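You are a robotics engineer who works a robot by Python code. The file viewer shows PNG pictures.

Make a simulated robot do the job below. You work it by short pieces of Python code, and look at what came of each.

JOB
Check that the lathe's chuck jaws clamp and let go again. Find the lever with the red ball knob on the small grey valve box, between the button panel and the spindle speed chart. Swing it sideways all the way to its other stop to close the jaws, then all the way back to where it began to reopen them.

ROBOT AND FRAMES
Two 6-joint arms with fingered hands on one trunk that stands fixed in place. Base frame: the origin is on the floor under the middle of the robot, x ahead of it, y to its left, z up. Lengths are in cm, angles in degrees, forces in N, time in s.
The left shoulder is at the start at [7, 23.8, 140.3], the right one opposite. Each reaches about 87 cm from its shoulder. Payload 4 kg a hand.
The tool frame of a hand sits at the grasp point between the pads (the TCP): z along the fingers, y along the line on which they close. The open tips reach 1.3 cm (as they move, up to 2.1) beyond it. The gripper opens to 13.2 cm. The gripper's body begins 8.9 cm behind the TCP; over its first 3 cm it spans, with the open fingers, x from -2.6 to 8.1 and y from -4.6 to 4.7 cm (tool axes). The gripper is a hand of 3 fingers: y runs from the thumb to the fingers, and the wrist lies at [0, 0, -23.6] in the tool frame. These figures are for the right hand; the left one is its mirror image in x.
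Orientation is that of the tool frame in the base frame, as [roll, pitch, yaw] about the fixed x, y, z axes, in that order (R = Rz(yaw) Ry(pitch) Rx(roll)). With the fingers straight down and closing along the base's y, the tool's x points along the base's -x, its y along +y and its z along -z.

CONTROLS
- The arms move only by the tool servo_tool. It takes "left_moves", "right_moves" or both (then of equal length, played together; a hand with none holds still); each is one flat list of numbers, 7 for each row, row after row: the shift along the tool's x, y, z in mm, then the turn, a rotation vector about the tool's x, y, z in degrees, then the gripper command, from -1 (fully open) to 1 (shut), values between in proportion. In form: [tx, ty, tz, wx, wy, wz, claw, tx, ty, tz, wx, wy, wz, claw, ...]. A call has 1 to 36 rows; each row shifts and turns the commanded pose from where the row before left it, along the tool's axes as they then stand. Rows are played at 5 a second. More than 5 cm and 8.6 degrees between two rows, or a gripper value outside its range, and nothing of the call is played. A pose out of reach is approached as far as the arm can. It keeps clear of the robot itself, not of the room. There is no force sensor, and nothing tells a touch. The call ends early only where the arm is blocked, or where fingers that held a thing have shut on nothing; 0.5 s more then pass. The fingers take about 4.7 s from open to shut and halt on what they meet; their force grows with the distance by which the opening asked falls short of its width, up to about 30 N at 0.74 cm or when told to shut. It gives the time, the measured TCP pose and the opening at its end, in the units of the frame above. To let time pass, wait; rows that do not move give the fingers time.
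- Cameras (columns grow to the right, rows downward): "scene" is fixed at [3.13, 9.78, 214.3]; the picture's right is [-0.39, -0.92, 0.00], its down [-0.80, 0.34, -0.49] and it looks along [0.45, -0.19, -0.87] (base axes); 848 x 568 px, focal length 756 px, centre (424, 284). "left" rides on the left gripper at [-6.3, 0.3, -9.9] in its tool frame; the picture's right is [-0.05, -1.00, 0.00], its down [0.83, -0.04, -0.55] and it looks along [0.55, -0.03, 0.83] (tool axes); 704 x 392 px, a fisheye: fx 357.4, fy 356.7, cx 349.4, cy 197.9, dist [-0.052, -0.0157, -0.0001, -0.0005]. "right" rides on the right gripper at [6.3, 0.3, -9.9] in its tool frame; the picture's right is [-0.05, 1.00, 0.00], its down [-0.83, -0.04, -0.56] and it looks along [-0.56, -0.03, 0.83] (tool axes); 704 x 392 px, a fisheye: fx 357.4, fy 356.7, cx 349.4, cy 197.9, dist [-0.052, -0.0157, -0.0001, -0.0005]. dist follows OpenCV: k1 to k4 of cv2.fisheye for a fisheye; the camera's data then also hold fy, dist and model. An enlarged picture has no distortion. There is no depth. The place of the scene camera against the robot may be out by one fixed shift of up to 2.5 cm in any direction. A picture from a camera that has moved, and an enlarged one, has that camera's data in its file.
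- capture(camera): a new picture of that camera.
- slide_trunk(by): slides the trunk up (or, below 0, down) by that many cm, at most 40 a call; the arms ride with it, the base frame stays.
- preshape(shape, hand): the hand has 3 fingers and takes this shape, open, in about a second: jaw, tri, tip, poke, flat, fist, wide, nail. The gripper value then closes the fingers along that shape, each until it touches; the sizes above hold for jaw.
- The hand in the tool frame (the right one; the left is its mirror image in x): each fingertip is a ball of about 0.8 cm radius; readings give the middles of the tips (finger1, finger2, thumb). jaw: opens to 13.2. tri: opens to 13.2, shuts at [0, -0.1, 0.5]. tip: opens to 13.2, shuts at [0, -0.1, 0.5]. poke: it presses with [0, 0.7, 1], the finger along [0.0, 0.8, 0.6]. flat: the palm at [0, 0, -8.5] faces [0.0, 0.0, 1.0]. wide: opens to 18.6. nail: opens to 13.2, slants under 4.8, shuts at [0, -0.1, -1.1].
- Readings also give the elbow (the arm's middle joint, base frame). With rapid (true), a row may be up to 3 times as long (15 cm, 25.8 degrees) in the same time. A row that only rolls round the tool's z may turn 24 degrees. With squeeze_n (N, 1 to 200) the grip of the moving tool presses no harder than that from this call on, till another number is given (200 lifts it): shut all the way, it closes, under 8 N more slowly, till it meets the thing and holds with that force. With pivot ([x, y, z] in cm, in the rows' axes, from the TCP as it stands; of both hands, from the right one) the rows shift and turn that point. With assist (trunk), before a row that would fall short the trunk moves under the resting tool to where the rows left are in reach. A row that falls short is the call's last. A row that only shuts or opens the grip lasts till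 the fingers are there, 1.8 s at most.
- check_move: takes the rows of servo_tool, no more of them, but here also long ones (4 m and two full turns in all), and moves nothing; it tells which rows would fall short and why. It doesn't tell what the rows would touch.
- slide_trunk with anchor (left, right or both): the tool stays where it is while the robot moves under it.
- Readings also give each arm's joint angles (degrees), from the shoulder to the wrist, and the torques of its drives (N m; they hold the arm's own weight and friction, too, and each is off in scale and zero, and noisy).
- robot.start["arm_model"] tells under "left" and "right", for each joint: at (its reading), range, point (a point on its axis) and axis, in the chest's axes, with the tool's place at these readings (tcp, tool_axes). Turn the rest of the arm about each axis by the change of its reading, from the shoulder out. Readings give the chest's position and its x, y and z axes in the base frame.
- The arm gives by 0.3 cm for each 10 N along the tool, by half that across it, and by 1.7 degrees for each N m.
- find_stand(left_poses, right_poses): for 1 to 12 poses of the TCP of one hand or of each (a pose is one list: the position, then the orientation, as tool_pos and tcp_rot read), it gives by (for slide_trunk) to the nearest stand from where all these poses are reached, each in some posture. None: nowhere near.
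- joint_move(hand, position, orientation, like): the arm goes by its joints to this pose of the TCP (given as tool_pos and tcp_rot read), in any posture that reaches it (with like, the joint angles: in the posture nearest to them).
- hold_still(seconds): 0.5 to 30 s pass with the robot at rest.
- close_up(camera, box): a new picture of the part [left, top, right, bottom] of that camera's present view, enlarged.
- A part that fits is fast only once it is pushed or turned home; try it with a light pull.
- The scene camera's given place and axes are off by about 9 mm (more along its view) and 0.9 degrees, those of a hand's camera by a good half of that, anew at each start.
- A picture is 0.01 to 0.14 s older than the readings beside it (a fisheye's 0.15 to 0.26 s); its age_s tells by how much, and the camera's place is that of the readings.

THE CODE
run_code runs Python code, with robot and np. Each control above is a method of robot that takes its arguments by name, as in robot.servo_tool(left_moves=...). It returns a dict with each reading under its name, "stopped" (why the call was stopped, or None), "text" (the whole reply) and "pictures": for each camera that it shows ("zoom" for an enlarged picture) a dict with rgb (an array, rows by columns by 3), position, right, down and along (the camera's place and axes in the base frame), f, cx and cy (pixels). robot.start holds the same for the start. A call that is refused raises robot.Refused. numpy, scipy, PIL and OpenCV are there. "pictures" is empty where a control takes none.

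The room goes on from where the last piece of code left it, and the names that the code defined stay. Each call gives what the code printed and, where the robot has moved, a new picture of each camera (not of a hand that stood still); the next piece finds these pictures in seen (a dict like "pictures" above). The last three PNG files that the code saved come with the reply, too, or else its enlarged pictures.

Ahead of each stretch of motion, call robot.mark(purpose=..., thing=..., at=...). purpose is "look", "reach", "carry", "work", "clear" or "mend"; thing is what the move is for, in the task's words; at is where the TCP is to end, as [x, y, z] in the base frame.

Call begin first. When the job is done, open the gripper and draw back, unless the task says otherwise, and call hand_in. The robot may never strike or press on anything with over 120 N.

Request:
begin()

```text
The code runs in /workdir/runs/start0.
t: 0.0
left_tool_pos: [41.05, 36.16, 131.02]
left_tcp_rot: [180.0, -0.1, -179.9]
left_gripper_width: 13.19
left_shape: jaw
left_fingertips: [[-1.15, 7.44, 0.54], [1.19, 7.4, 0.53], [0.07, -7.55, 0.42]]
left_joint angles: [-4.5, 143.9, 0.0, 115.8, -40.4, 65.1, -73.6]
left_joint torques: [9.07, 5.06, -0.46, -3.93, 0.06, -0.05, 0.08]
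left_elbow: [11.9, 42.67, 166.03]
right_tool_pos: [29.51, -42.55, 146.34]
right_tcp_rot: [-179.9, 0.0, 179.9]
right_gripper_width: 13.18
right_shape: jaw
right_fingertips: [[1.22, 7.35, 0.48], [-1.22, 7.37, 0.53], [0.05, -7.48, 0.45]]
right_joint angles: [28.1, 129.9, 0.0, 109.4, -44.5, 104.9, 105.3]
right_joint torques: [3.17, 8.85, -0.1, -3.69, -0.06, -0.01, -0.1]
right_elbow: [-0.35, -48.33, 160.12]
trunk travel left (down, up): [-84.9, 9.1]
chest position: [0.2, -0.05, 140.36]
chest axes: [[1.0, 0.0, -0.0013], [0.0, 1.0, 0.0002], [0.0013, -0.0002, 1.0]]
at 0 s; pictures: scene, right, left
```

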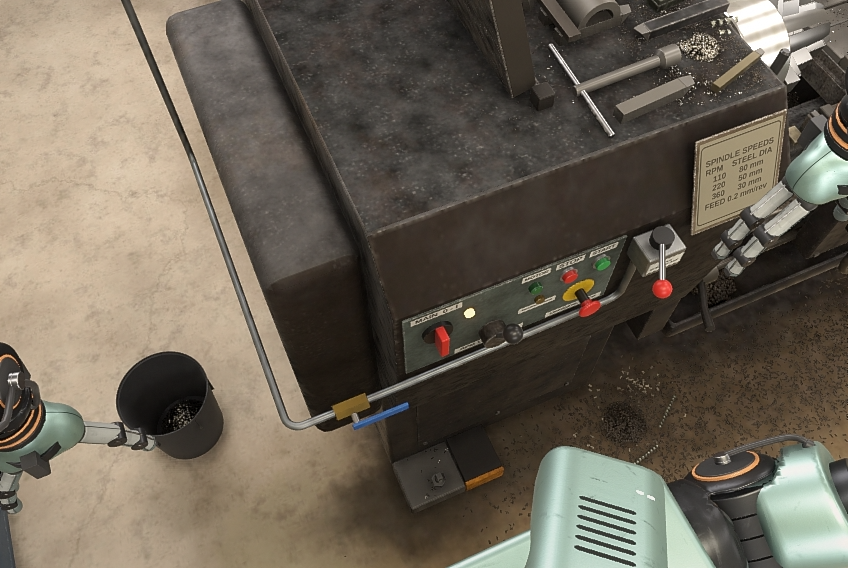

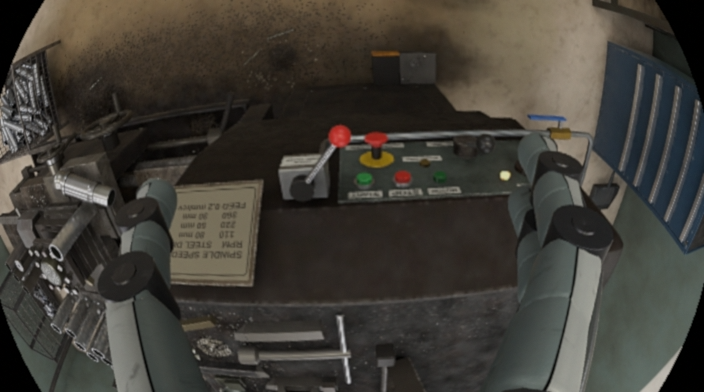

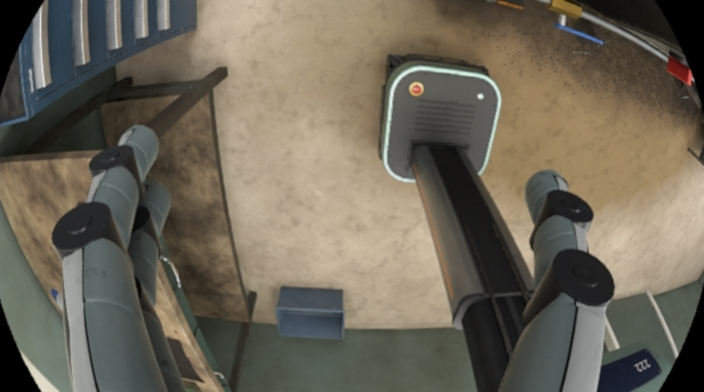

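```python
from PIL import Image
s=robot.start
print(s.keys())
for k,v in s['pictures'].items():
    print(k,{a:b for a,b in v.items() if a!='rgb'})
print(s['arm_model'])
z1=robot.close_up(camera='scene',box=[600,200,720,320])
z2=robot.close_up(camera='right',box=[260,110,380,220])
z3=robot.close_up(camera='scene',box=[688,0,848,130])
for i,z in enumerate([z1,z2,z3]):
    p=z['pictures']['zoom']; print({a:b for a,b in p.items() if a!='rgb'},p['rgb'].shape)
    Image.fromarray(p['rgb']).save(f'z{i}.png')
```

```text
dict_keys(['stopped', 'text', 't', 'left_tool_pos', 'left_tcp_rot', 'left_gripper_width', 'left_shape', 'left_fingertips', 'left_joint angles', 'left_joint torques', 'left_elbow', 'right_tool_pos', 'right_tcp_rot', 'right_gripper_width', 'right_shape', 'right_fingertips', 'right_joint angles', 'right_joint torques', 'right_elbow', 'trunk travel left (down, up)', 'chest position', 'chest axes', 'pictures', 'arm_model'])
scene {'position': array([  3.13,   9.78, 214.3 ]), 'right': array([-0.3941, -0.919 ,  0.    ]), 'down': array([-0.8014,  0.3437, -0.4896]), 'along': array([ 0.45  , -0.193 , -0.8719]), 'f': 755.6, 'cx': 424.0, 'cy': 284.0, 'age_s': 0.039}
right {'position': array([ 23.33, -42.31, 156.21]), 'right': array([ 5.120e-02,  9.987e-01, -4.000e-04]), 'down': array([ 0.8316, -0.0424,  0.5537]), 'along': array([ 0.553 , -0.0286, -0.8327]), 'f': 357.4, 'cx': 349.4, 'cy': 197.9, 'fy': 356.7, 'dist': array([-0.052 , -0.0157, -0.0001, -0.0005]), 'model': 'fisheye', 'age_s': 0.219}
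left {'position': array([ 47.35,  36.49, 140.84]), 'right': array([ 0.0525, -0.9986, -0.0011]), 'down': array([-0.8307, -0.0443,  0.5551]), 'along': array([-0.5543, -0.0282, -0.8318]), 'f': 357.4, 'cx': 349.4, 'cy': 197.9, 'fy': 356.7, 'dist': array([-0.052 , -0.0157, -0.0001, -0.0005]), 'model': 'fisheye', 'age_s': 0.201}
{'left': {'at': [-4.46, 143.86, 0.0, 115.79, -40.39, 65.13, -73.57], 'range': [[-66.0, 170.0], [-23.0, 147.0], [0.0, 0.0], [2.0, 144.0], [-164.0, 164.0], [-115.0, 115.0], [-172.0, 172.0]], 'point': [[6.81, 16.82, 0.05], [6.81, 23.8, 0.05], [7.41, 29.47, 7.79], [11.78, 42.71, 25.62], [22.03, 41.71, 23.46], [40.71, 36.2, 14.47], [40.72, 36.2, 8.97]], 'axis': [[0.0, -1.0, 0.0002], [0.9971, 0.0, -0.0764], [0.0, 0.0, 0.0], [-0.0451, 0.8074, -0.5882], [-0.8709, 0.2567, 0.4191], [0.2828, 0.9592, 0.0002], [-0.0017, 0.0003, 1.0]], 'slides': [False, False, False, False, False, False, False], 'tcp': [40.75, 36.2, -9.16], 'tool_axes': [[-1.0, -0.0001, -0.0017], [-0.0001, 1.0, -0.0003], [0.0017, -0.0003, -1.0]]}, 'right': {'at': [28.13, 129.89, 0.0, 109.36, -44.45, 104.89, 105.25], 'range': [[-66.0, 170.0], [-23.0, 147.0], [0.0, 0.0], [2.0, 144.0], [-164.0, 164.0], [-115.0, 115.0], [-172.0, 172.0]], 'point': [[6.81, -16.75, 0.06], [6.81, -23.73, 0.06], [3.9, -31.11, 5.49], [-0.26, -48.32, 19.59], [9.16, -47.92, 24.27], [29.15, -42.46, 29.81], [29.16, -42.47, 24.31]], 'axis': [[0.0, -1.0, 0.0002], [-0.8813, -0.0001, -0.4726], [0.0, 0.0, 0.0], [-0.3626, 0.6415, 0.676], [0.9319, 0.2544, 0.2585], [-0.2632, 0.9648, -0.0007], [0.0016, -0.0003, -1.0]], 'slides': [False, False, False, False, False, False, False], 'tcp': [29.19, -42.47, 6.18], 'tool_axes': [[-1.0, -0.0001, -0.0016], [-0.0001, 1.0, -0.0003], [0.0016, -0.0003, -1.0]]}}
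{'position': array([  3.13,   9.78, 214.3 ]), 'right': array([-0.3941, -0.919 ,  0.    ]), 'down': array([-0.8014,  0.3437, -0.4896]), 'along': array([ 0.45  , -0.193 , -0.8719]), 'f': 3576.5, 'cx': -693.1, 'cy': 397.6, 'age_s': 0.039} (568, 848, 3)
{'position': array([ 23.33, -42.31, 156.21]), 'right': array([ 5.120e-02,  9.987e-01, -4.000e-04]), 'down': array([ 0.8316, -0.0424,  0.5537]), 'along': array([ 0.553 , -0.0286, -0.8327]), 'f': 2007.4, 'cx': 527.2, 'cy': 548.3, 'age_s': 0.219} (704, 704, 3)
{'position': array([  3.13,   9.78, 214.3 ]), 'right': array([-0.3941, -0.919 ,  0.    ]), 'down': array([-0.8014,  0.3437, -0.4896]), 'along': array([ 0.45  , -0.193 , -0.8719]), 'f': 3301.4, 'cx': -1004.6, 'cy': 1240.9, 'age_s': 0.039} (568, 848, 3)
at 0 s; pictures: z0.png, z1.png, z2.png
```

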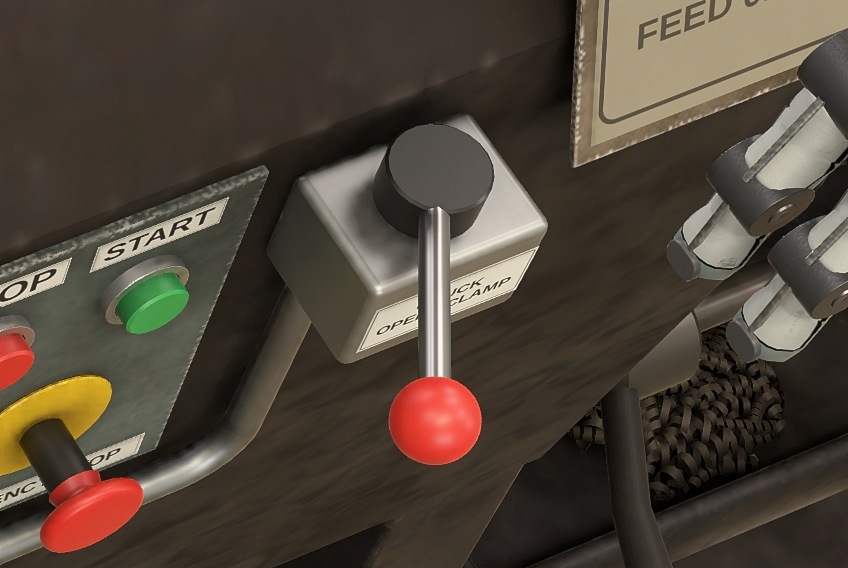

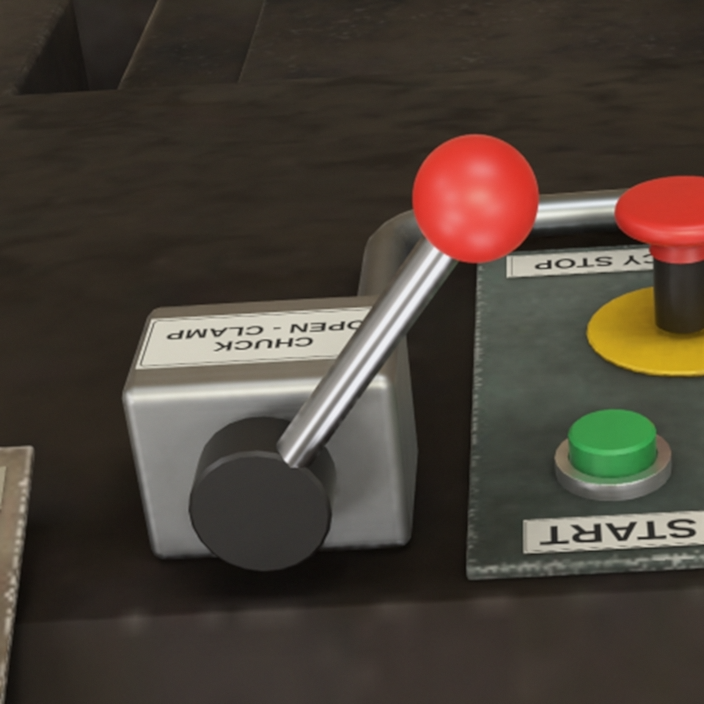

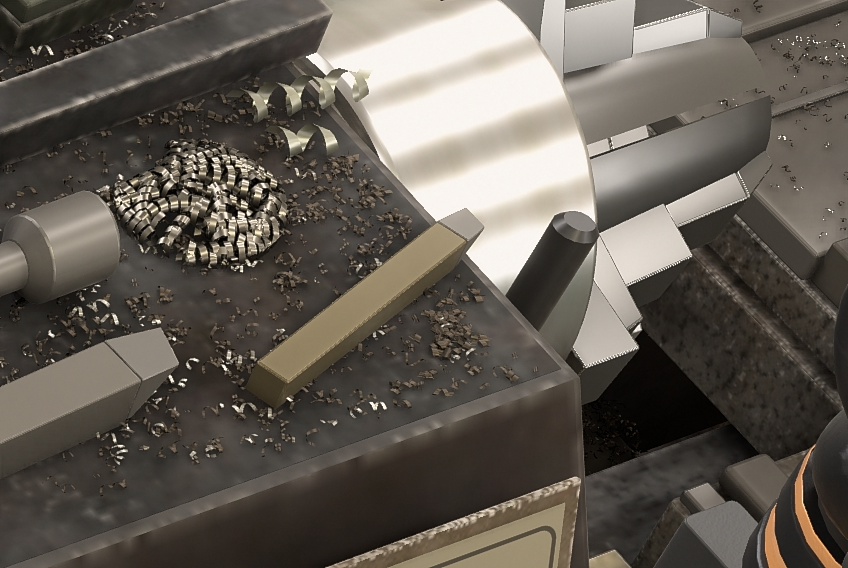

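```python
import cv2
from scipy.spatial.transform import Rotation as Rot
np.set_printoptions(precision=2,suppress=True)
def ray(p,u,v):
    if p.get('model')=='fisheye':
        K=np.array([[p['f'],0,p['cx']],[0,p['fy'],p['cy']],[0,0,1]])
        x,y=cv2.fisheye.undistortPoints(np.array([[[u,v]]],float),K,np.array(p['dist']))[0,0]
    else:
        x,y=(u-p['cx'])/p['f'],(v-p['cy'])/p['f']
    d=x*p['right']+y*p['down']+p['along']
    return np.array(p['position']),d/np.linalg.norm(d)
def tri(*rs):
    A=np.zeros((3,3));b=np.zeros(3)
    for o,d in rs:
        M=np.eye(3)-np.outer(d,d);A+=M;b+=M@o
    x=np.linalg.solve(A,b)
    return x,[round(float(np.linalg.norm(np.cross(x-o,d))),2) for o,d in rs]
def onz(r,z):
    o,d=r;return o+d*(z-o[2])/d[2]
A=z1['pictures']['zoom'];B=z2['pictures']['zoom'];C0=z3['pictures']['zoom']
pts={'ball':((435,421),(475.5,198.5)),'hubtop':((440.5,168),(260,510)),'start':((157,304),(612,434)),
'boxFL':((378,292),(393,380)),'boxFR':((549,224),(124,390)),'boxBL':((301,178),(412,545)),'boxBR':((470,113),(155,558)),'rodroot':((434,212),(292,458))}
for k,(a,b) in pts.items():
    print(k,*tri(ray(A,*a),ray(B,*b)))
ball,_=tri(ray(A,435,421),ray(B,475.5,198.5))
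print('diam', 92/A['f']*np.dot(ball-A['position'],A['along']),125/B['f']*np.dot(ball-B['position'],B['along']))
S=s['pictures']['scene'];Rr=s['pictures']['right']
for k,(a,b) in {'estop':((590,308),(376,138)),'lamp':((469,313),(505,175)),'chartTL':((696,142),(254,286)),'chartBL':((692,234),(263,181)),'keyend':((612,134),(340,316))}.items():
    print(k,*tri(ray(S,*a),ray(Rr,*b)))
```

```text
ball [ 39.79 -44.19 116.57] [0.83, 0.83]
hubtop [ 47.62 -49.61 116.44] [0.65, 0.65]
start [ 49.39 -41.31 110.57] [0.67, 0.67]
boxFL [ 45.45 -46.48 114.15] [0.75, 0.75]
boxFR [ 45.15 -52.7  114.76] [0.69, 0.69]
boxBL [ 50.05 -46.35 114.45] [0.68, 0.68]
boxBR [ 49.71 -52.55 115.11] [0.67, 0.67]
rodroot [ 46.52 -48.8  115.92] [0.68, 0.68]
diam 2.8843042350416854 2.625776759482135
estop [ 46.77 -39.07 101.95] [0.8, 0.8]
lamp [ 50.71 -18.17 108.92] [0.7, 0.7]
chartTL [ 53.77 -55.19 128.36] [0.11, 0.11]
chartBL [ 47.2  -55.43 113.95] [0.66, 0.66]
keyend [ 60.58 -45.32 127.52] [0.23, 0.23]
at 0 s; pictures: none, as the robot has not moved
```

```python
def Rm(e): return Rot.from_euler('xyz',e,degrees=True).as_matrix()
def proj(p,X):
    d=np.array(X)-p['position'];c=np.array([d@p['right'],d@p['down'],d@p['along']])
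    if p.get('model')=='fisheye':
        K=np.array([[p['f'],0,p['cx']],[0,p['fy'],p['cy']],[0,0,1]])
        return cv2.fisheye.distortPoints(np.array([[c[:2]/c[2]]]),K,np.array(p['dist']))[0,0]
    return np.array([p['cx']+p['f']*c[0]/c[2],p['cy']+p['f']*c[1]/c[2]])
from PIL import ImageDraw
def draw(p,Xs,name,r=0.8):
    im=Image.fromarray(p['rgb']);d=ImageDraw.Draw(im)
    for X in Xs:
        u,v=proj(p,X);rr=p['f']*r/np.linalg.norm(np.array(X)-p['position'])
        d.ellipse([u-rr,v-rr,u+rr,v+rr],outline=(0,255,255));print(name,np.array(X),round(u,1),round(v,1))
    im.save(name)
tips={h:[np.array(s[h+'_tool_pos'])+Rm(s[h+'_tcp_rot'])@np.array(t) for t in s[h+'_fingertips']] for h in('left','right')}
a=robot.close_up(camera='scene',box=[698,190,848,290])['pictures']['zoom']
b=robot.close_up(camera='scene',box=[0,400,180,520])['pictures']['zoom']
draw(a,tips['right'],'a.png');draw(b,tips['left'],'b.png');draw(Rr,tips['right'],'c.png')
```

```text
a.png [ 28.3  -35.2  145.85] 134.9 419.2
a.png [ 30.74 -35.18 145.8 ] 59.6 319.0
a.png [ 29.45 -50.03 145.9 ] 745.5 112.8
b.png [ 42.19  43.6  130.48] 31.1 358.7
b.png [ 39.85  43.56 130.49] 47.4 449.6
b.png [ 40.99  28.61 130.6 ] 669.5 159.8
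c.png [ 28.3  -35.2  145.85] 551.9 145.6
c.png [ 30.74 -35.18 145.8 ] 538.6 200.3
c.png [ 29.45 -50.03 145.9 ] 157.8 190.3
at 0 s; pictures: a.png, b.png, c.png
```

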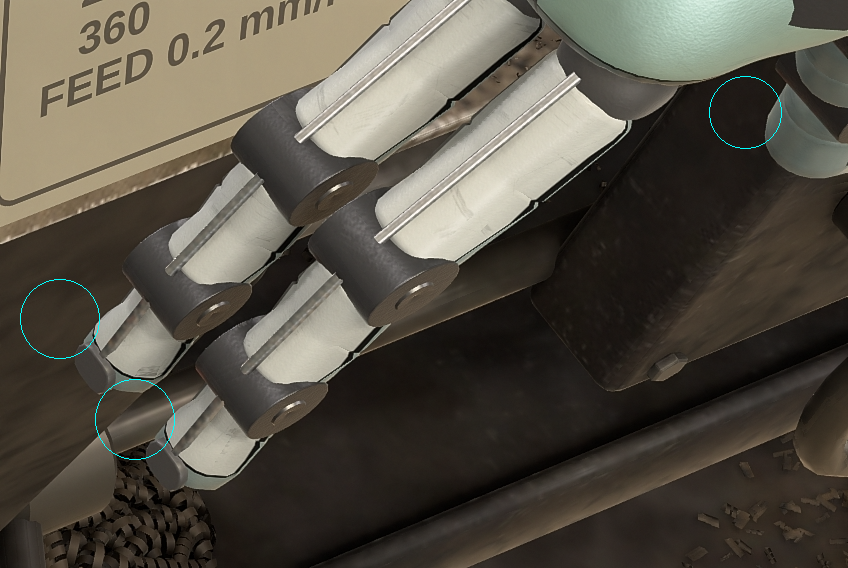

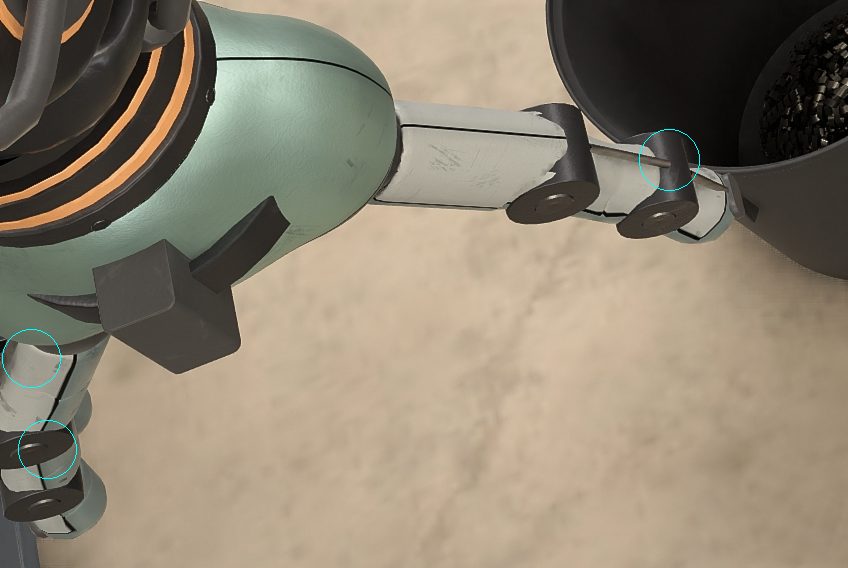

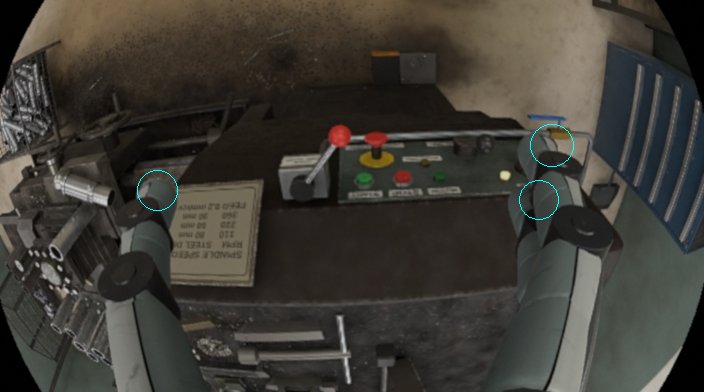

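```python
from scipy.optimize import least_squares
za,zb=a,b
def corr(p,q):
    # q: shift (cam axes, cm), rotvec (cam axes, deg)
    M=np.c_[p['right'],p['down'],p['along']]
    M2=M@Rot.from_rotvec(q[3:6],degrees=True).as_matrix()
    o=dict(p);o['position']=p['position']+M@q[:3];o['right'],o['down'],o['along']=M2.T
    return o
known=[('s',za,tips['right'][0],(197,452),6),('s',za,tips['right'][1],(122,353),6),('s',za,tips['right'][2],(805,140),6),
('s',zb,tips['left'][0],(61,410),6),('s',zb,tips['left'][1],(76,499),6),('s',zb,tips['left'][2],(703,210),6),
('r',Rr,tips['right'][0],(538,155),3),('r',Rr,tips['right'][1],(528,206),3),('r',Rr,tips['right'][2],(158,198),3)]
obs={k:[('s',A,u,2.5),('r',B,v,2.5)] for k,(u,v) in pts.items()}
for k in ['boxFL','boxFR','boxBL','boxBR','rodroot']: obs[k]=[(c,p,u,6) for c,p,u,_ in obs[k]]
for k,(u,v) in {'estop':((590,308),(376,138)),'lamp':((469,313),(505,175)),'chartTL':((696,142),(254,286)),'chartBL':((692,234),(263,181)),'keyend':((612,134),(340,316))}.items():
    obs[k]=[('s',S,u,1.5),('r',Rr,v,1.5)]
def bundle():
    names=list(obs)
    x0=np.r_[np.zeros(12),np.concatenate([tri(*[ray(p,*u) for c,p,u,_ in obs[k]])[0] for k in names])]
    def res(x):
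        q={'s':x[:6],'r':x[6:12]}
        r=list(x[:3]/1.3)+list(x[3:6]/0.6)+list(x[6:9]/0.35)+list(x[9:12]/0.35)
        for c,p,X,u,sg in known: r+=list((proj(corr(p,q[c]),X)-u)/sg)
        for i,k in enumerate(names):
            for c,p,u,sg in obs[k]: r+=list((proj(corr(p,q[c]),x[12+3*i:15+3*i])-u)/sg)
        return np.array(r)
    o=least_squares(res,x0);sd=np.sqrt(np.diag(np.linalg.inv(o.jac.T@o.jac)))
    print('cost',o.cost,'scene',o.x[:6],'hand',o.x[6:12])
    P={k:o.x[12+3*i:15+3*i] for i,k in enumerate(names)}
    for i,k in enumerate(names):print(k,P[k],sd[12+3*i:15+3*i])
    return o.x[:6],o.x[6:12],P
qs,qr,P=bundle()
d=P['ball']-P['hubtop'];print(np.linalg.norm(d[:2]),np.degrees(np.arctan2(d[1],d[0])))
Image.fromarray(robot.close_up(camera='right',box=[150,90,450,320])['pictures']['zoom']['rgb']).save('a.png')
Image.fromarray(robot.close_up(camera='scene',box=[300,220,660,460])['pictures']['zoom']['rgb']).save('b.png')
```

```text
cost 5.351734768804539 scene [-0.69 -0.26  0.56  0.4  -0.16  0.26] hand [ 0.29 -0.28 -0.49  0.06 -0.03  0.25]
ball [ 40.8  -44.07 115.24] [0.24 0.2  0.42]
hubtop [ 49.4  -50.09 114.06] [0.35 0.28 0.54]
start [ 50.66 -41.15 109.1 ] [0.32 0.22 0.49]
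boxFL [ 46.85 -46.61 112.28] [0.41 0.3  0.71]
boxFR [ 46.94 -53.46 111.99] [0.49 0.43 0.9 ]
boxBL [ 51.69 -46.55 112.45] [0.45 0.31 0.7 ]
boxBR [ 51.83 -53.39 112.24] [0.54 0.43 0.86]
rodroot [ 48.16 -49.18 113.68] [0.44 0.33 0.74]
estop [ 47.77 -38.76 100.83] [0.47 0.32 0.92]
lamp [ 51.52 -17.55 108.6 ] [0.39 0.23 0.62]
chartTL [ 56.3  -56.36 125.9 ] [0.56 0.45 0.65]
chartBL [ 49.37 -56.6  110.6 ] [0.66 0.63 1.19]
keyend [ 62.51 -45.48 126.15] [0.49 0.29 0.51]
10.49893703555485 144.98338945576185
at 0 s; pictures: a.png, b.png
```

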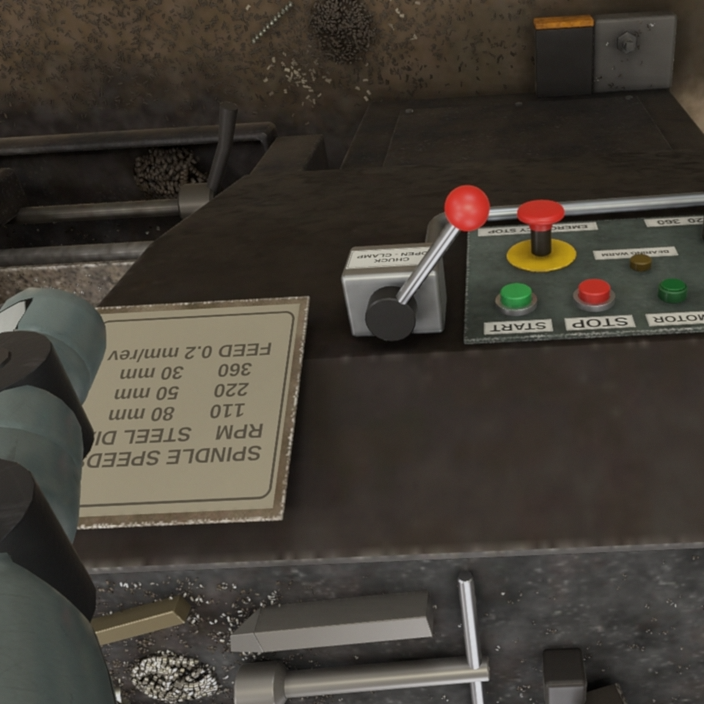

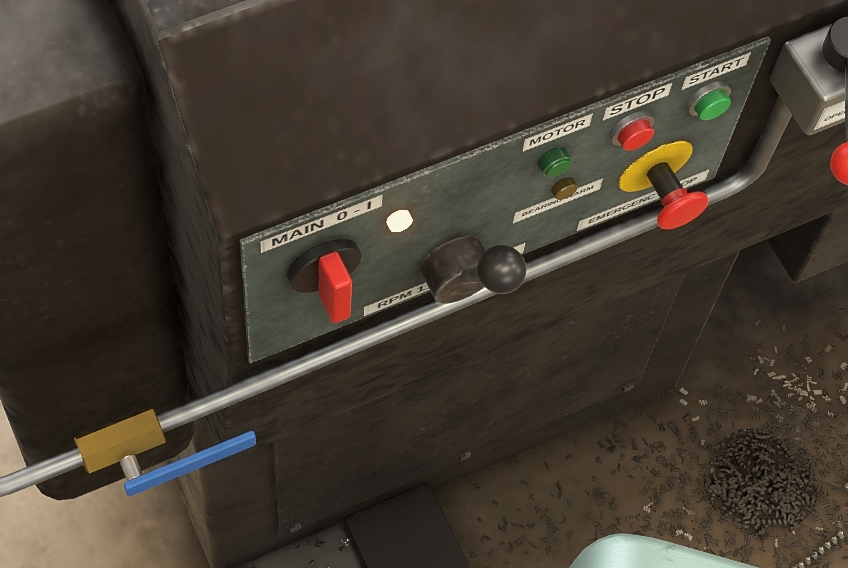

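```python
from scipy.spatial.transform import Slerp
def rows_from(p0,R0,poses,gs):
    out=[]
    for (p,R),g in zip(poses,gs):
        out+=list(R0.T@(p-p0)*10)+list(Rot.from_matrix(R0.T@R).as_rotvec(degrees=True))+[g]
        p0,R0=p,R
    return [float(x) for x in out]
def gval(w): return 1-2*w/13.2
def ease(n): 
    t=np.arange(1,n+1)/n;return t*t*(3-2*t)
p0=np.array(s['right_tool_pos']);R0=Rm(s['right_tcp_rot'])
hub=P['hubtop'];ball=P['ball']
def arc(a,r=10.5,z=115.6): return np.array([hub[0]+r*np.cos(np.radians(a)),hub[1]+r*np.sin(np.radians(a)),z]),Rm([180,0,a])
ps=[arc(145,z=121.5),arc(145)]+[arc(a) for a in range(155,230,10)]
print(robot.check_move(right_moves=rows_from(p0,R0,ps,[0]*len(ps)))['text'])
# own FK/IK for the joint margins
am=s['arm_model']['right']
def fk(q):
    T=np.eye(4);pp=[]
    for i in range(7):
        ax=np.array(am['axis'][i]);pt=np.array(am['point'][i]);pp.append((T@np.r_[pt,1])[:3]+s['chest position'])
        if np.linalg.norm(ax)<.5: continue
        R=Rot.from_rotvec(ax*(q[i]-am['at'][i]),degrees=True).as_matrix()
        M=np.eye(4);M[:3,:3]=R;M[:3,3]=pt-R@pt;T=T@M
    return (T@np.r_[am['tcp'],1])[:3]+s['chest position'],T[:3,:3]@np.array(am['tool_axes']).T,pp
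q=np.array(am['at'])
for p,R in ps:
    def f(x):
        a,b,_=fk(x);return np.r_[a-p,Rot.from_matrix(b.T@R).as_rotvec(degrees=True),x[2]]
    q=least_squares(f,q).x;print(p,q,fk(q)[2][3])
```

```text
right hand would fall short: row 4, 5, 6, 7, 8, 9, 10 (row 4: the arm can't take that pose from this posture; short by 2.0 cm and 10.0 degrees; another posture of the arm reaches the last pose; with assist the robot looks for a place from which the rows are in reach)
right fingertips at the last pose, as now bent (base frame): [[35.8, -53.0, 115.2], [37.5, -51.3, 115.2], [47.2, -62.7, 115.2]]
[ 40.8  -44.07 121.5 ] [ -6.52 112.67   0.   113.95 -71.61  75.04 147.8 ] [ 11.37 -53.35 152.36]
[ 40.8  -44.07 115.6 ] [-15.12 110.6    0.   114.55 -77.44  67.82 149.82] [ 12.83 -53.78 150.53]
[ 39.88 -45.66 115.6 ] [ -2.15  90.02  -0.   114.23 -90.82  88.12 139.24] [ 10.   -55.83 140.32]
[ 39.25 -47.38 115.6 ] [ -2.19  90.02   0.   111.54 -90.7   88.45 126.55] [ 10.   -55.83 140.32]
[ 38.94 -49.18 115.6 ] [ -2.2   90.02  -0.   108.37 -90.57  88.66 113.37] [ 10.   -55.83 140.32]
[ 38.94 -51.01 115.6 ] [ -2.2   90.02   0.   104.88 -90.44  88.75  99.89] [ 10.   -55.83 140.32]
[ 39.25 -52.81 115.6 ] [ -2.18  90.01   0.   101.32 -90.31  88.71  86.32] [ 10.   -55.83 140.32]
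[ 39.88 -54.53 115.6 ] [ -2.15  90.01  -0.    97.92 -90.2   88.56  72.91] [ 10.   -55.83 140.32]
[ 40.8  -56.12 115.6 ] [ -2.1   90.01  -0.    94.9  -90.11  88.28  59.89] [ 10.   -55.83 140.32]
[ 41.97 -57.52 115.6 ] [-10.44  98.63   0.    91.68 -81.66  79.38  46.68] [ 10.82 -55.47 144.61]
at 0 s; pictures: scene
```

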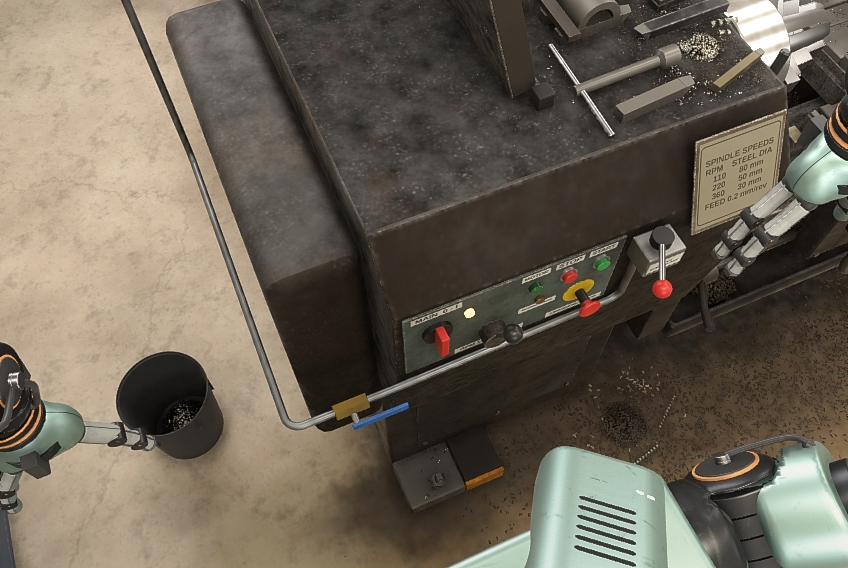

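```python
def ori(a,tilt): return Rm([180,0,a])@Rot.from_rotvec([0,tilt,0],degrees=True).as_matrix()
print(ori(180,20))
def ik(p,R,q,dz=0):
    def f(x):
        a,b,_=fk(x);return np.r_[a+[0,0,dz]-p,Rot.from_matrix(b.T@R).as_rotvec(degrees=True),x[2]]
    o=least_squares(f,q);return o.x,np.sqrt(2*o.cost)
for tilt in (12,18,24):
    print('tilt',tilt)
    ps=[(arc(145)[0]-6*ori(145,tilt)[:,2],ori(145,tilt))]+[(arc(a)[0],ori(a,tilt)) for a in range(145,240,15)]
    q=np.array(am['at'])
    for p,R in ps:
        q,e=ik(p,R,q);print(p,q,round(e,2),fk(q)[2][3],fk(q)[2][5])
    print(robot.check_move(right_moves=rows_from(p0,R0,ps,[0]*len(ps)))['text'])
```

```text
[[-0.94  0.   -0.34]
 [ 0.    1.    0.  ]
 [ 0.34  0.   -0.94]]
tilt 12
[ 41.82 -44.79 121.47] [-21.56 127.22   0.    99.29 -47.55  72.09 129.98] 0.0 [ 16.9  -49.3  157.36] [ 45.84 -47.6  144.58]
[ 40.8  -44.07 115.6 ] [-27.25 124.28   0.   102.84 -52.4   64.63 132.89] 0.0 [ 17.92 -50.26 155.11] [ 44.82 -46.88 138.71]
[ 39.53 -46.5  115.6 ] [-24.84 119.86   0.   102.52 -59.14  69.82 119.65] 0.0 [ 16.41 -51.57 153.65] [ 44.14 -48.18 138.71]
[ 38.94 -49.18 115.6 ] [-23.26 116.59  -0.   101.17 -64.78  73.78 104.97] 0.0 [ 15.41 -52.44 152.43] [ 43.83 -49.6  138.71]
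[ 39.06 -51.92 115.6 ] [-23.07 115.21  -0.    98.86 -68.76  75.48  89.03] 0.0 [ 15.1  -52.78 151.81] [ 43.89 -51.06 138.71]
[ 39.88 -54.53 115.6 ] [-24.56 115.89   0.    95.75 -70.68  74.5   72.27] 0.0 [ 15.53 -52.61 151.91] [ 44.33 -52.45 138.71]
[ 41.35 -56.84 115.6 ] [-27.47 118.18   0.    92.03 -70.51  71.32  55.14] 0.0 [ 16.63 -52.03 152.48] [ 45.12 -53.68 138.71]
[ 43.37 -58.69 115.6 ] [-31.27 121.38  -0.    87.94 -68.5   66.87  37.88] 0.0 [ 18.21 -51.14 153.14] [ 46.2  -54.67 138.71]
every row is in reach
right fingertips at the last pose, as now bent (base frame): [[36.5, -55.4, 115.4], [37.9, -53.5, 114.9], [49.4, -62.9, 115.2]]
tilt 18
[ 42.31 -45.13 121.31] [-28.76 131.71  -0.    91.51 -38.    75.25 122.12] 0.0 [ 19.87 -47.7  157.69] [ 48.29 -49.32 143.78]
[ 40.8  -44.07 115.6 ] [-32.95 128.71  -0.    96.66 -42.17  67.32 125.05] 0.0 [ 20.4  -48.79 155.63] [ 46.77 -48.25 138.08]
[ 39.53 -46.5  115.6 ] [-31.98 126.74  -0.    96.48 -48.44  70.79 112.48] 0.0 [ 19.68 -49.46 155.11] [ 46.39 -49.   138.07]
[ 38.94 -49.18 115.6 ] [-31.49 125.3    0.    95.7  -54.34  73.14  99.14] 0.0 [ 19.22 -49.94 154.66] [ 46.21 -49.81 138.07]
[ 39.06 -51.92 115.6 ] [-31.61 124.58  -0.    94.37 -59.56  73.98  85.11] 0.0 [ 19.08 -50.17 154.36] [ 46.25 -50.65 138.07]
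[ 39.88 -54.53 115.6 ] [-32.37 124.64   0.    92.58 -63.81  73.1   70.61] 0.0 [ 19.27 -50.15 154.22] [ 46.5  -51.44 138.07]
[ 41.35 -56.84 115.6 ] [-33.7  125.41  -0.    90.44 -66.86  70.58  55.89] 0.0 [ 19.79 -49.9  154.22] [ 46.95 -52.15 138.07]
[ 43.37 -58.69 115.6 ] [-35.48 126.73  -0.    88.09 -68.56  66.69  41.1 ] 0.0 [ 20.55 -49.47 154.31] [ 47.57 -52.71 138.07]
every row is in reach
right fingertips at the last pose, as now bent (base frame): [[36.5, -55.4, 115.5], [37.8, -53.5, 114.8], [49.4, -63.0, 115.3]]
tilt 24
[ 42.79 -45.47 121.08] [-36.12 135.32  -0.    83.33 -29.89  80.2  115.32] 0.0 [ 22.84 -46.32 157.08] [ 50.67 -50.98 142.67]
[ 40.8  -44.07 115.6 ] [-38.74 132.33  -0.    90.26 -33.5   71.69 118.26] 0.0 [ 22.83 -47.47 155.4 ] [ 48.67 -49.58 137.19]
[ 39.53 -46.5  115.6 ] [-38.54 131.88   0.    90.21 -39.84  74.23 106.28] 0.0 [ 22.66 -47.64 155.31] [ 48.56 -49.79 137.19]
[ 38.94 -49.18 115.6 ] [-38.47 131.54  -0.    89.99 -46.34  75.53  94.03] 0.0 [ 22.56 -47.77 155.22] [ 48.51 -50.01 137.19]
[ 39.06 -51.92 115.6 ] [-38.55 131.35  -0.    89.62 -52.74  75.47  81.59] 0.0 [ 22.53 -47.84 155.14] [ 48.52 -50.25 137.19]
[ 39.88 -54.53 115.6 ] [-38.75 131.32  -0.    89.11 -58.76  74.01  69.08] 0.0 [ 22.57 -47.85 155.07] [ 48.59 -50.47 137.19]
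[ 41.35 -56.84 115.6 ] [-39.09 131.45   0.    88.51 -64.16  71.19  56.58] 0.0 [ 22.69 -47.8  155.02] [ 48.72 -50.66 137.19]
[ 43.37 -58.69 115.6 ] [-39.51 131.72   0.    87.85 -68.72  67.17  44.15] 0.0 [ 22.87 -47.7  154.99] [ 48.89 -50.82 137.18]
every row is in reach
right fingertips at the last pose, as now bent (base frame): [[36.5, -55.4, 115.7], [37.8, -53.6, 114.7], [49.4, -63.0, 115.3]]
at 0 s; pictures: scene
```

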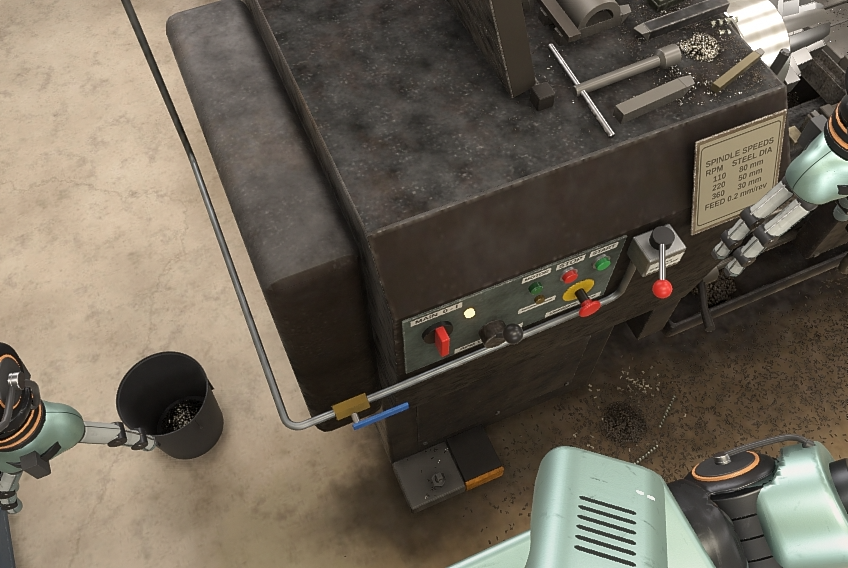

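```python
TILT=15
R1=ori(145,TILT);p1=ball+np.array([0.4,-0.3,5.8])
n=16;e=ease(n);sl=Slerp([0,1],Rot.from_matrix([R0,R1]))
pc=p1+np.array([0,0,10])
ps=[((1-t)**2*p0+2*t*(1-t)*pc+t*t*p1,sl(t).as_matrix()) for t in e]
gs=[-1+(gval(6.5)+1)*min(1,(i+1)/14) for i in range(n)]
mv=rows_from(p0,R0,ps,gs)
c=robot.check_move(right_moves=mv);print(c['text'])
if 'every row is in reach' in c['text']:
    robot.mark(purpose='reach',thing='red ball knob of the chuck lever',at=[float(x) for x in p1])
    r=robot.servo_tool(right_moves=mv);print(r['text']);print(p1,Rot.from_matrix(R1).as_euler('xyz',degrees=True))
```

```text
every row is in reach
right fingertips at the last pose, as now bent (base frame): [[44.3, -37.5, 120.9], [46.2, -38.8, 120.3], [36.8, -50.4, 120.7]]
t: 4.3
left_tool_pos: [41.08, 36.15, 130.99]
left_tcp_rot: [180.0, -0.1, -179.9]
left_gripper_width: 13.19
left_shape: jaw
left_fingertips: [[-1.15, 7.44, 0.54], [1.19, 7.4, 0.53], [0.07, -7.55, 0.42]]
left_joint angles: [-4.3, 143.7, 0.0, 115.9, -40.5, 65.2, -73.4]
left_joint torques: [8.88, 5.4, -0.97, -3.87, 0.01, -0.02, 0.07]
left_elbow: [12.05, 42.81, 165.71]
right_tool_pos: [41.15, -44.26, 121.19]
right_tcp_rot: [180.0, -15.3, 145.0]
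right_gripper_width: 6.43
right_shape: jaw
right_fingertips: [[1.26, 3.99, 0.5], [-1.18, 4.05, 0.52], [0.03, -4.11, 0.39]]
right_joint angles: [-22.2, 127.1, 0.0, 98.8, -45.5, 74.1, 128.9]
right_joint torques: [11.15, 9.99, -0.21, -2.71, 0.02, 0.25, 0.01]
right_elbow: [17.18, -49.4, 157.04]
right joints allow a turn about the tool's z of: [40.0, -300.0]
trunk travel left (down, up): [-84.9, 9.1]
chest position: [0.26, 0.02, 140.35]
chest axes: [[1.0, 0.0, -0.0021], [0.0, 1.0, 0.0003], [0.0021, -0.0003, 1.0]]
[ 41.2  -44.37 121.04] [180. -15. 145.]
at 4 s; pictures: scene, right
```

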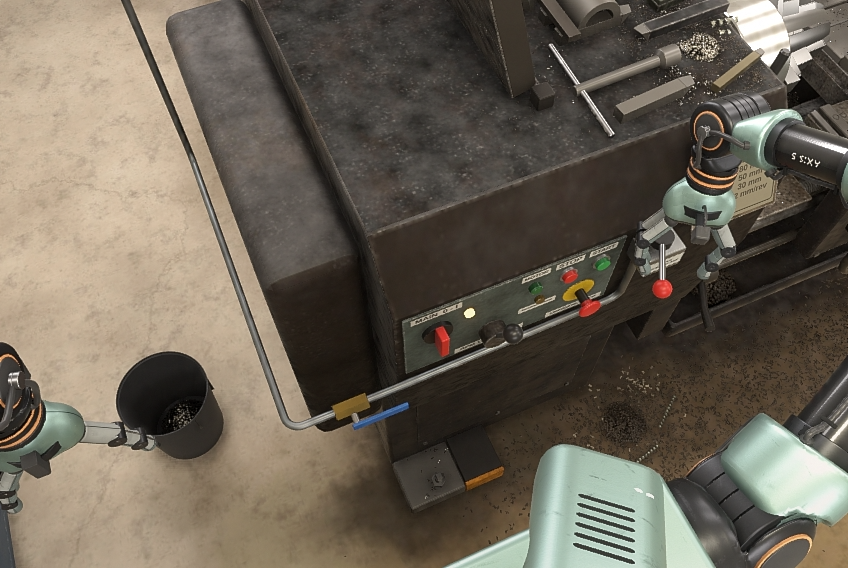

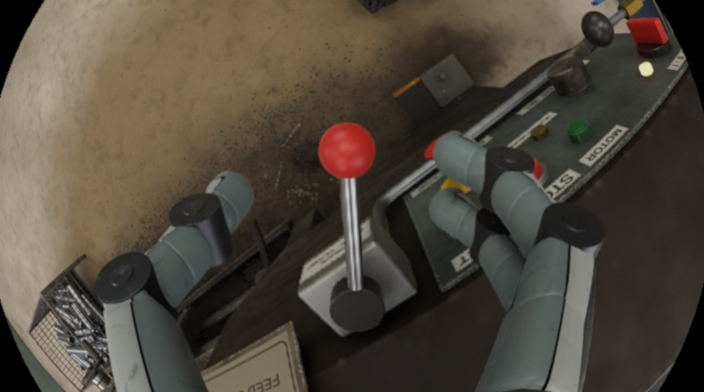

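```python
r1=r;R2=seen['right']
D=robot.close_up(camera='right',box=[235,110,475,350])['pictures']['zoom']
E=robot.close_up(camera='scene',box=[610,205,760,305])['pictures']['zoom']
tips1=[np.array(r['right_tool_pos'])+Rm(r['right_tcp_rot'])@np.array(t) for t in r['right_fingertips']]
Image.fromarray(D['rgb']).save('a.png')
draw(corr(E,qs),tips1,'b.png');draw(corr(R2,qr),tips1+[P['ball'],P['hubtop']],'c.png')
def ballfit(p,near):
    im=p['rgb'].astype(int);m=((im[...,0]>110)&(im[...,0]>1.6*im[...,1])&(im[...,0]>1.6*im[...,2])).astype(np.uint8)
    cs,_=cv2.findContours(m,cv2.RETR_EXTERNAL,cv2.CHAIN_APPROX_NONE)
    c=min([c for c in cs if len(c)>30],key=lambda c:np.linalg.norm(c[:,0].mean(0)-near))[:,0]
    ds=np.array([ray(p,u+.5,v+.5)[1] for u,v in c])
    w=np.linalg.lstsq(ds,np.ones(len(ds)),rcond=None)[0];ang=np.arccos(1/np.linalg.norm(w))+.5/p['f']
    return proj(p,p['position']+w),ang
for p,nr in ((A,(435,421)),(B,(475,198)),(D,(328,130))):
    u,an=ballfit(p,nr);print(u,an,np.sin(an)*np.linalg.norm(P['ball']-corr(p,qs if p is A else qr)['position']))
for k in P: print(k,proj(corr(D,qr),P[k]))
```

```text
b.png [ 42.33 -40.22 121.04] 193.6 365.5
b.png [ 44.29 -41.52 120.38] 190.4 301.3
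b.png [ 38.68 -47.55 120.82] 518.1 384.2
c.png [ 42.33 -40.22 121.04] 457.3 151.2
c.png [ 44.29 -41.52 120.38] 452.2 208.8
c.png [ 38.68 -47.55 120.82] 230.8 194.7
c.png [ 40.8  -44.07 115.24] 344.9 150.7
c.png [ 49.4  -50.09 114.06] 355.2 310.4
[435.  420.4] 0.011905934596963612 1.4113308644685794
[475.88 198.9 ] 0.0311907651124568 1.4036418771045482
[327.91 127.41] 0.07930345089315895 1.4058668433625323
ball [321.72 127.14]
hubtop [349.17 552.88]
start [635.51 300.85]
boxFL [397.61 362.57]
boxFR [189.19 506.65]
boxBL [515.11 501.31]
boxBR [308.07 633.32]
rodroot [347.52 488.08]
estop [578.1  111.07]
lamp [1533.49 -272.73]
chartTL [ 304.88 1578.28]
chartBL [170.12 593.18]
keyend [1196.99 1562.84]
at 4 s; pictures: a.png, b.png, c.png
```

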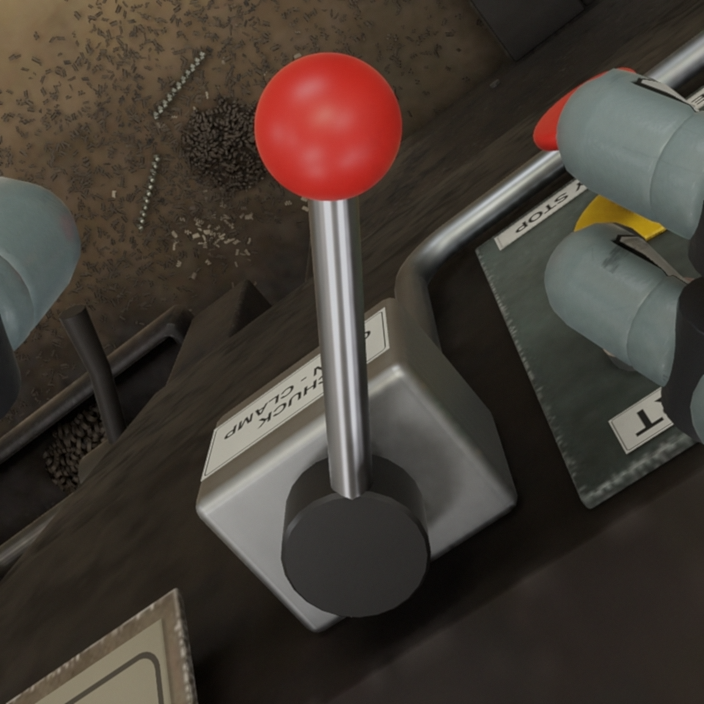

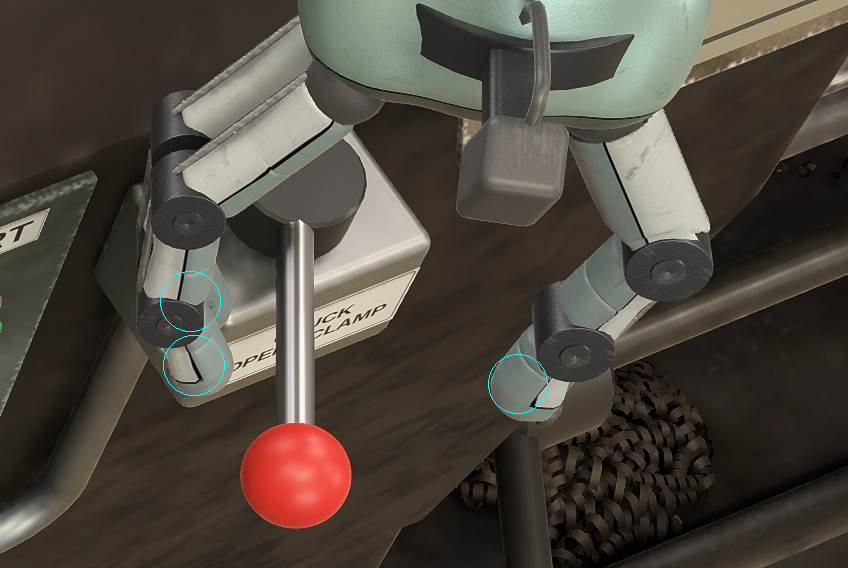

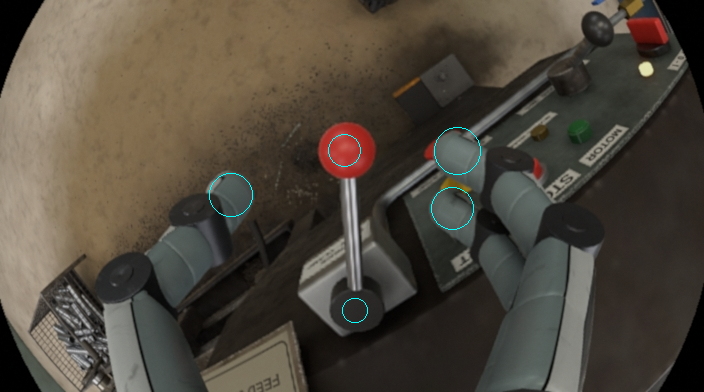

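```python
for k,u,sg in (('ball',(327.9,127.4),2),('hubtop',(355,553),2),('boxFL',(398,366),5),('boxFR',(196,510),5),('boxBL',(519,501),5),('boxBR',(315,634),5),('rodroot',(351,490),5)):
    obs[k].append(('r',D,u,sg))
obs['lamp'].append(('r',R2,(646,69.5),1.5))
qs,qr,P=bundle()
ball=P['ball'];hub=P['hubtop'];d=ball-hub;RAD=np.linalg.norm(d[:2]);A0=np.degrees(np.arctan2(d[1],d[0]));print(RAD,A0)
assert np.linalg.norm(ball-[40.8,-44.07,115.24])<0.5
pg=ball+np.array([0,0,-0.15]);Rg=ori(145,TILT)
n=7;e=ease(n)
ps=[(p1+(pg-p1)*t,Rg) for t in e]
gs=[gval(6.5-1.7*(i+1)/n) for i in range(n)]
robot.mark(purpose='reach',thing='red ball knob of the chuck lever',at=[float(x) for x in pg])
mv=rows_from(p1,R1,ps,gs)+[0,0,0,0,0,0,1]
r=robot.servo_tool(right_moves=mv,squeeze_n=20);print(r['text']);print(pg)
def looks():
    a=robot.close_up(camera='right',box=[215,112,495,392])['pictures']['zoom']
    b=robot.close_up(camera='scene',box=[610,205,775,315])['pictures']['zoom']
    c=robot.close_up(camera='scene',box=[728,0,848,90])['pictures']['zoom']
    for p,nm in zip((a,b,c),'abc'): Image.fromarray(p['rgb']).save(nm+'.png')
    return a,b,c
L0=looks();rg=r
```

```text
cost 6.412912135630545 scene [-0.42 -0.1   0.57  0.51 -0.32  0.26] hand [ 0.23 -0.3  -0.48 -0.08  0.1   0.28]
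ball [ 40.88 -44.   115.29] [0.09 0.08 0.24]
hubtop [ 49.52 -50.03 114.06] [0.19 0.16 0.35]
start [ 50.76 -41.08 109.18] [0.18 0.12 0.34]
boxFL [ 46.95 -46.61 112.32] [0.28 0.19 0.6 ]
boxFR [ 47.13 -53.43 111.95] [0.29 0.3  0.59]
boxBL [ 51.79 -46.49 112.48] [0.36 0.19 0.57]
boxBR [ 51.99 -53.32 112.23] [0.38 0.31 0.6 ]
rodroot [ 48.24 -49.12 113.76] [0.32 0.24 0.6 ]
estop [ 47.88 -38.67 100.93] [0.38 0.25 0.81]
lamp [ 51.52 -17.47 108.92] [0.21 0.19 0.32]
chartTL [ 56.39 -56.32 125.92] [0.51 0.4  0.6 ]
chartBL [ 49.49 -56.54 110.61] [0.55 0.52 1.04]
keyend [ 62.57 -45.43 126.23] [0.44 0.25 0.47]
10.530178776102865 145.09176929470527
t: 8.8
left_tool_pos: [41.23, 36.03, 131.05]
left_tcp_rot: [180.0, -0.1, -179.9]
left_gripper_width: 13.19
left_shape: jaw
left_fingertips: [[-1.15, 7.44, 0.54], [1.19, 7.4, 0.53], [0.07, -7.55, 0.42]]
left_joint angles: [-4.3, 143.7, 0.0, 115.9, -40.5, 65.2, -73.4]
left_joint torques: [9.0, 5.29, -0.81, -3.73, -0.01, 0.03, 0.02]
left_elbow: [12.05, 42.81, 165.71]
right_tool_pos: [40.66, -43.89, 115.08]
right_tcp_rot: [180.0, -15.3, 145.0]
right_gripper_width: 1.8
right_shape: jaw
right_fingertips: [[1.18, 1.43, 0.5], [-1.21, 1.62, 0.48], [0.06, -1.91, 0.44]]
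right_joint angles: [-29.9, 126.2, 0.0, 100.5, -47.7, 65.6, 129.5]
right_joint torques: [13.95, 10.07, -0.01, -3.43, 0.03, 0.03, -0.02]
right_elbow: [19.39, -49.47, 155.07]
right joints allow a turn about the tool's z of: [40.0, -300.0]
trunk travel left (down, up): [-84.9, 9.1]
chest position: [0.26, -0.03, 140.34]
chest axes: [[1.0, 0.0, -0.0022], [0.0, 1.0, 0.0007], [0.0022, -0.0007, 1.0]]
[ 40.88 -44.   115.14]
at 9 s; pictures: scene, right, a.png, b.png, c.png
```

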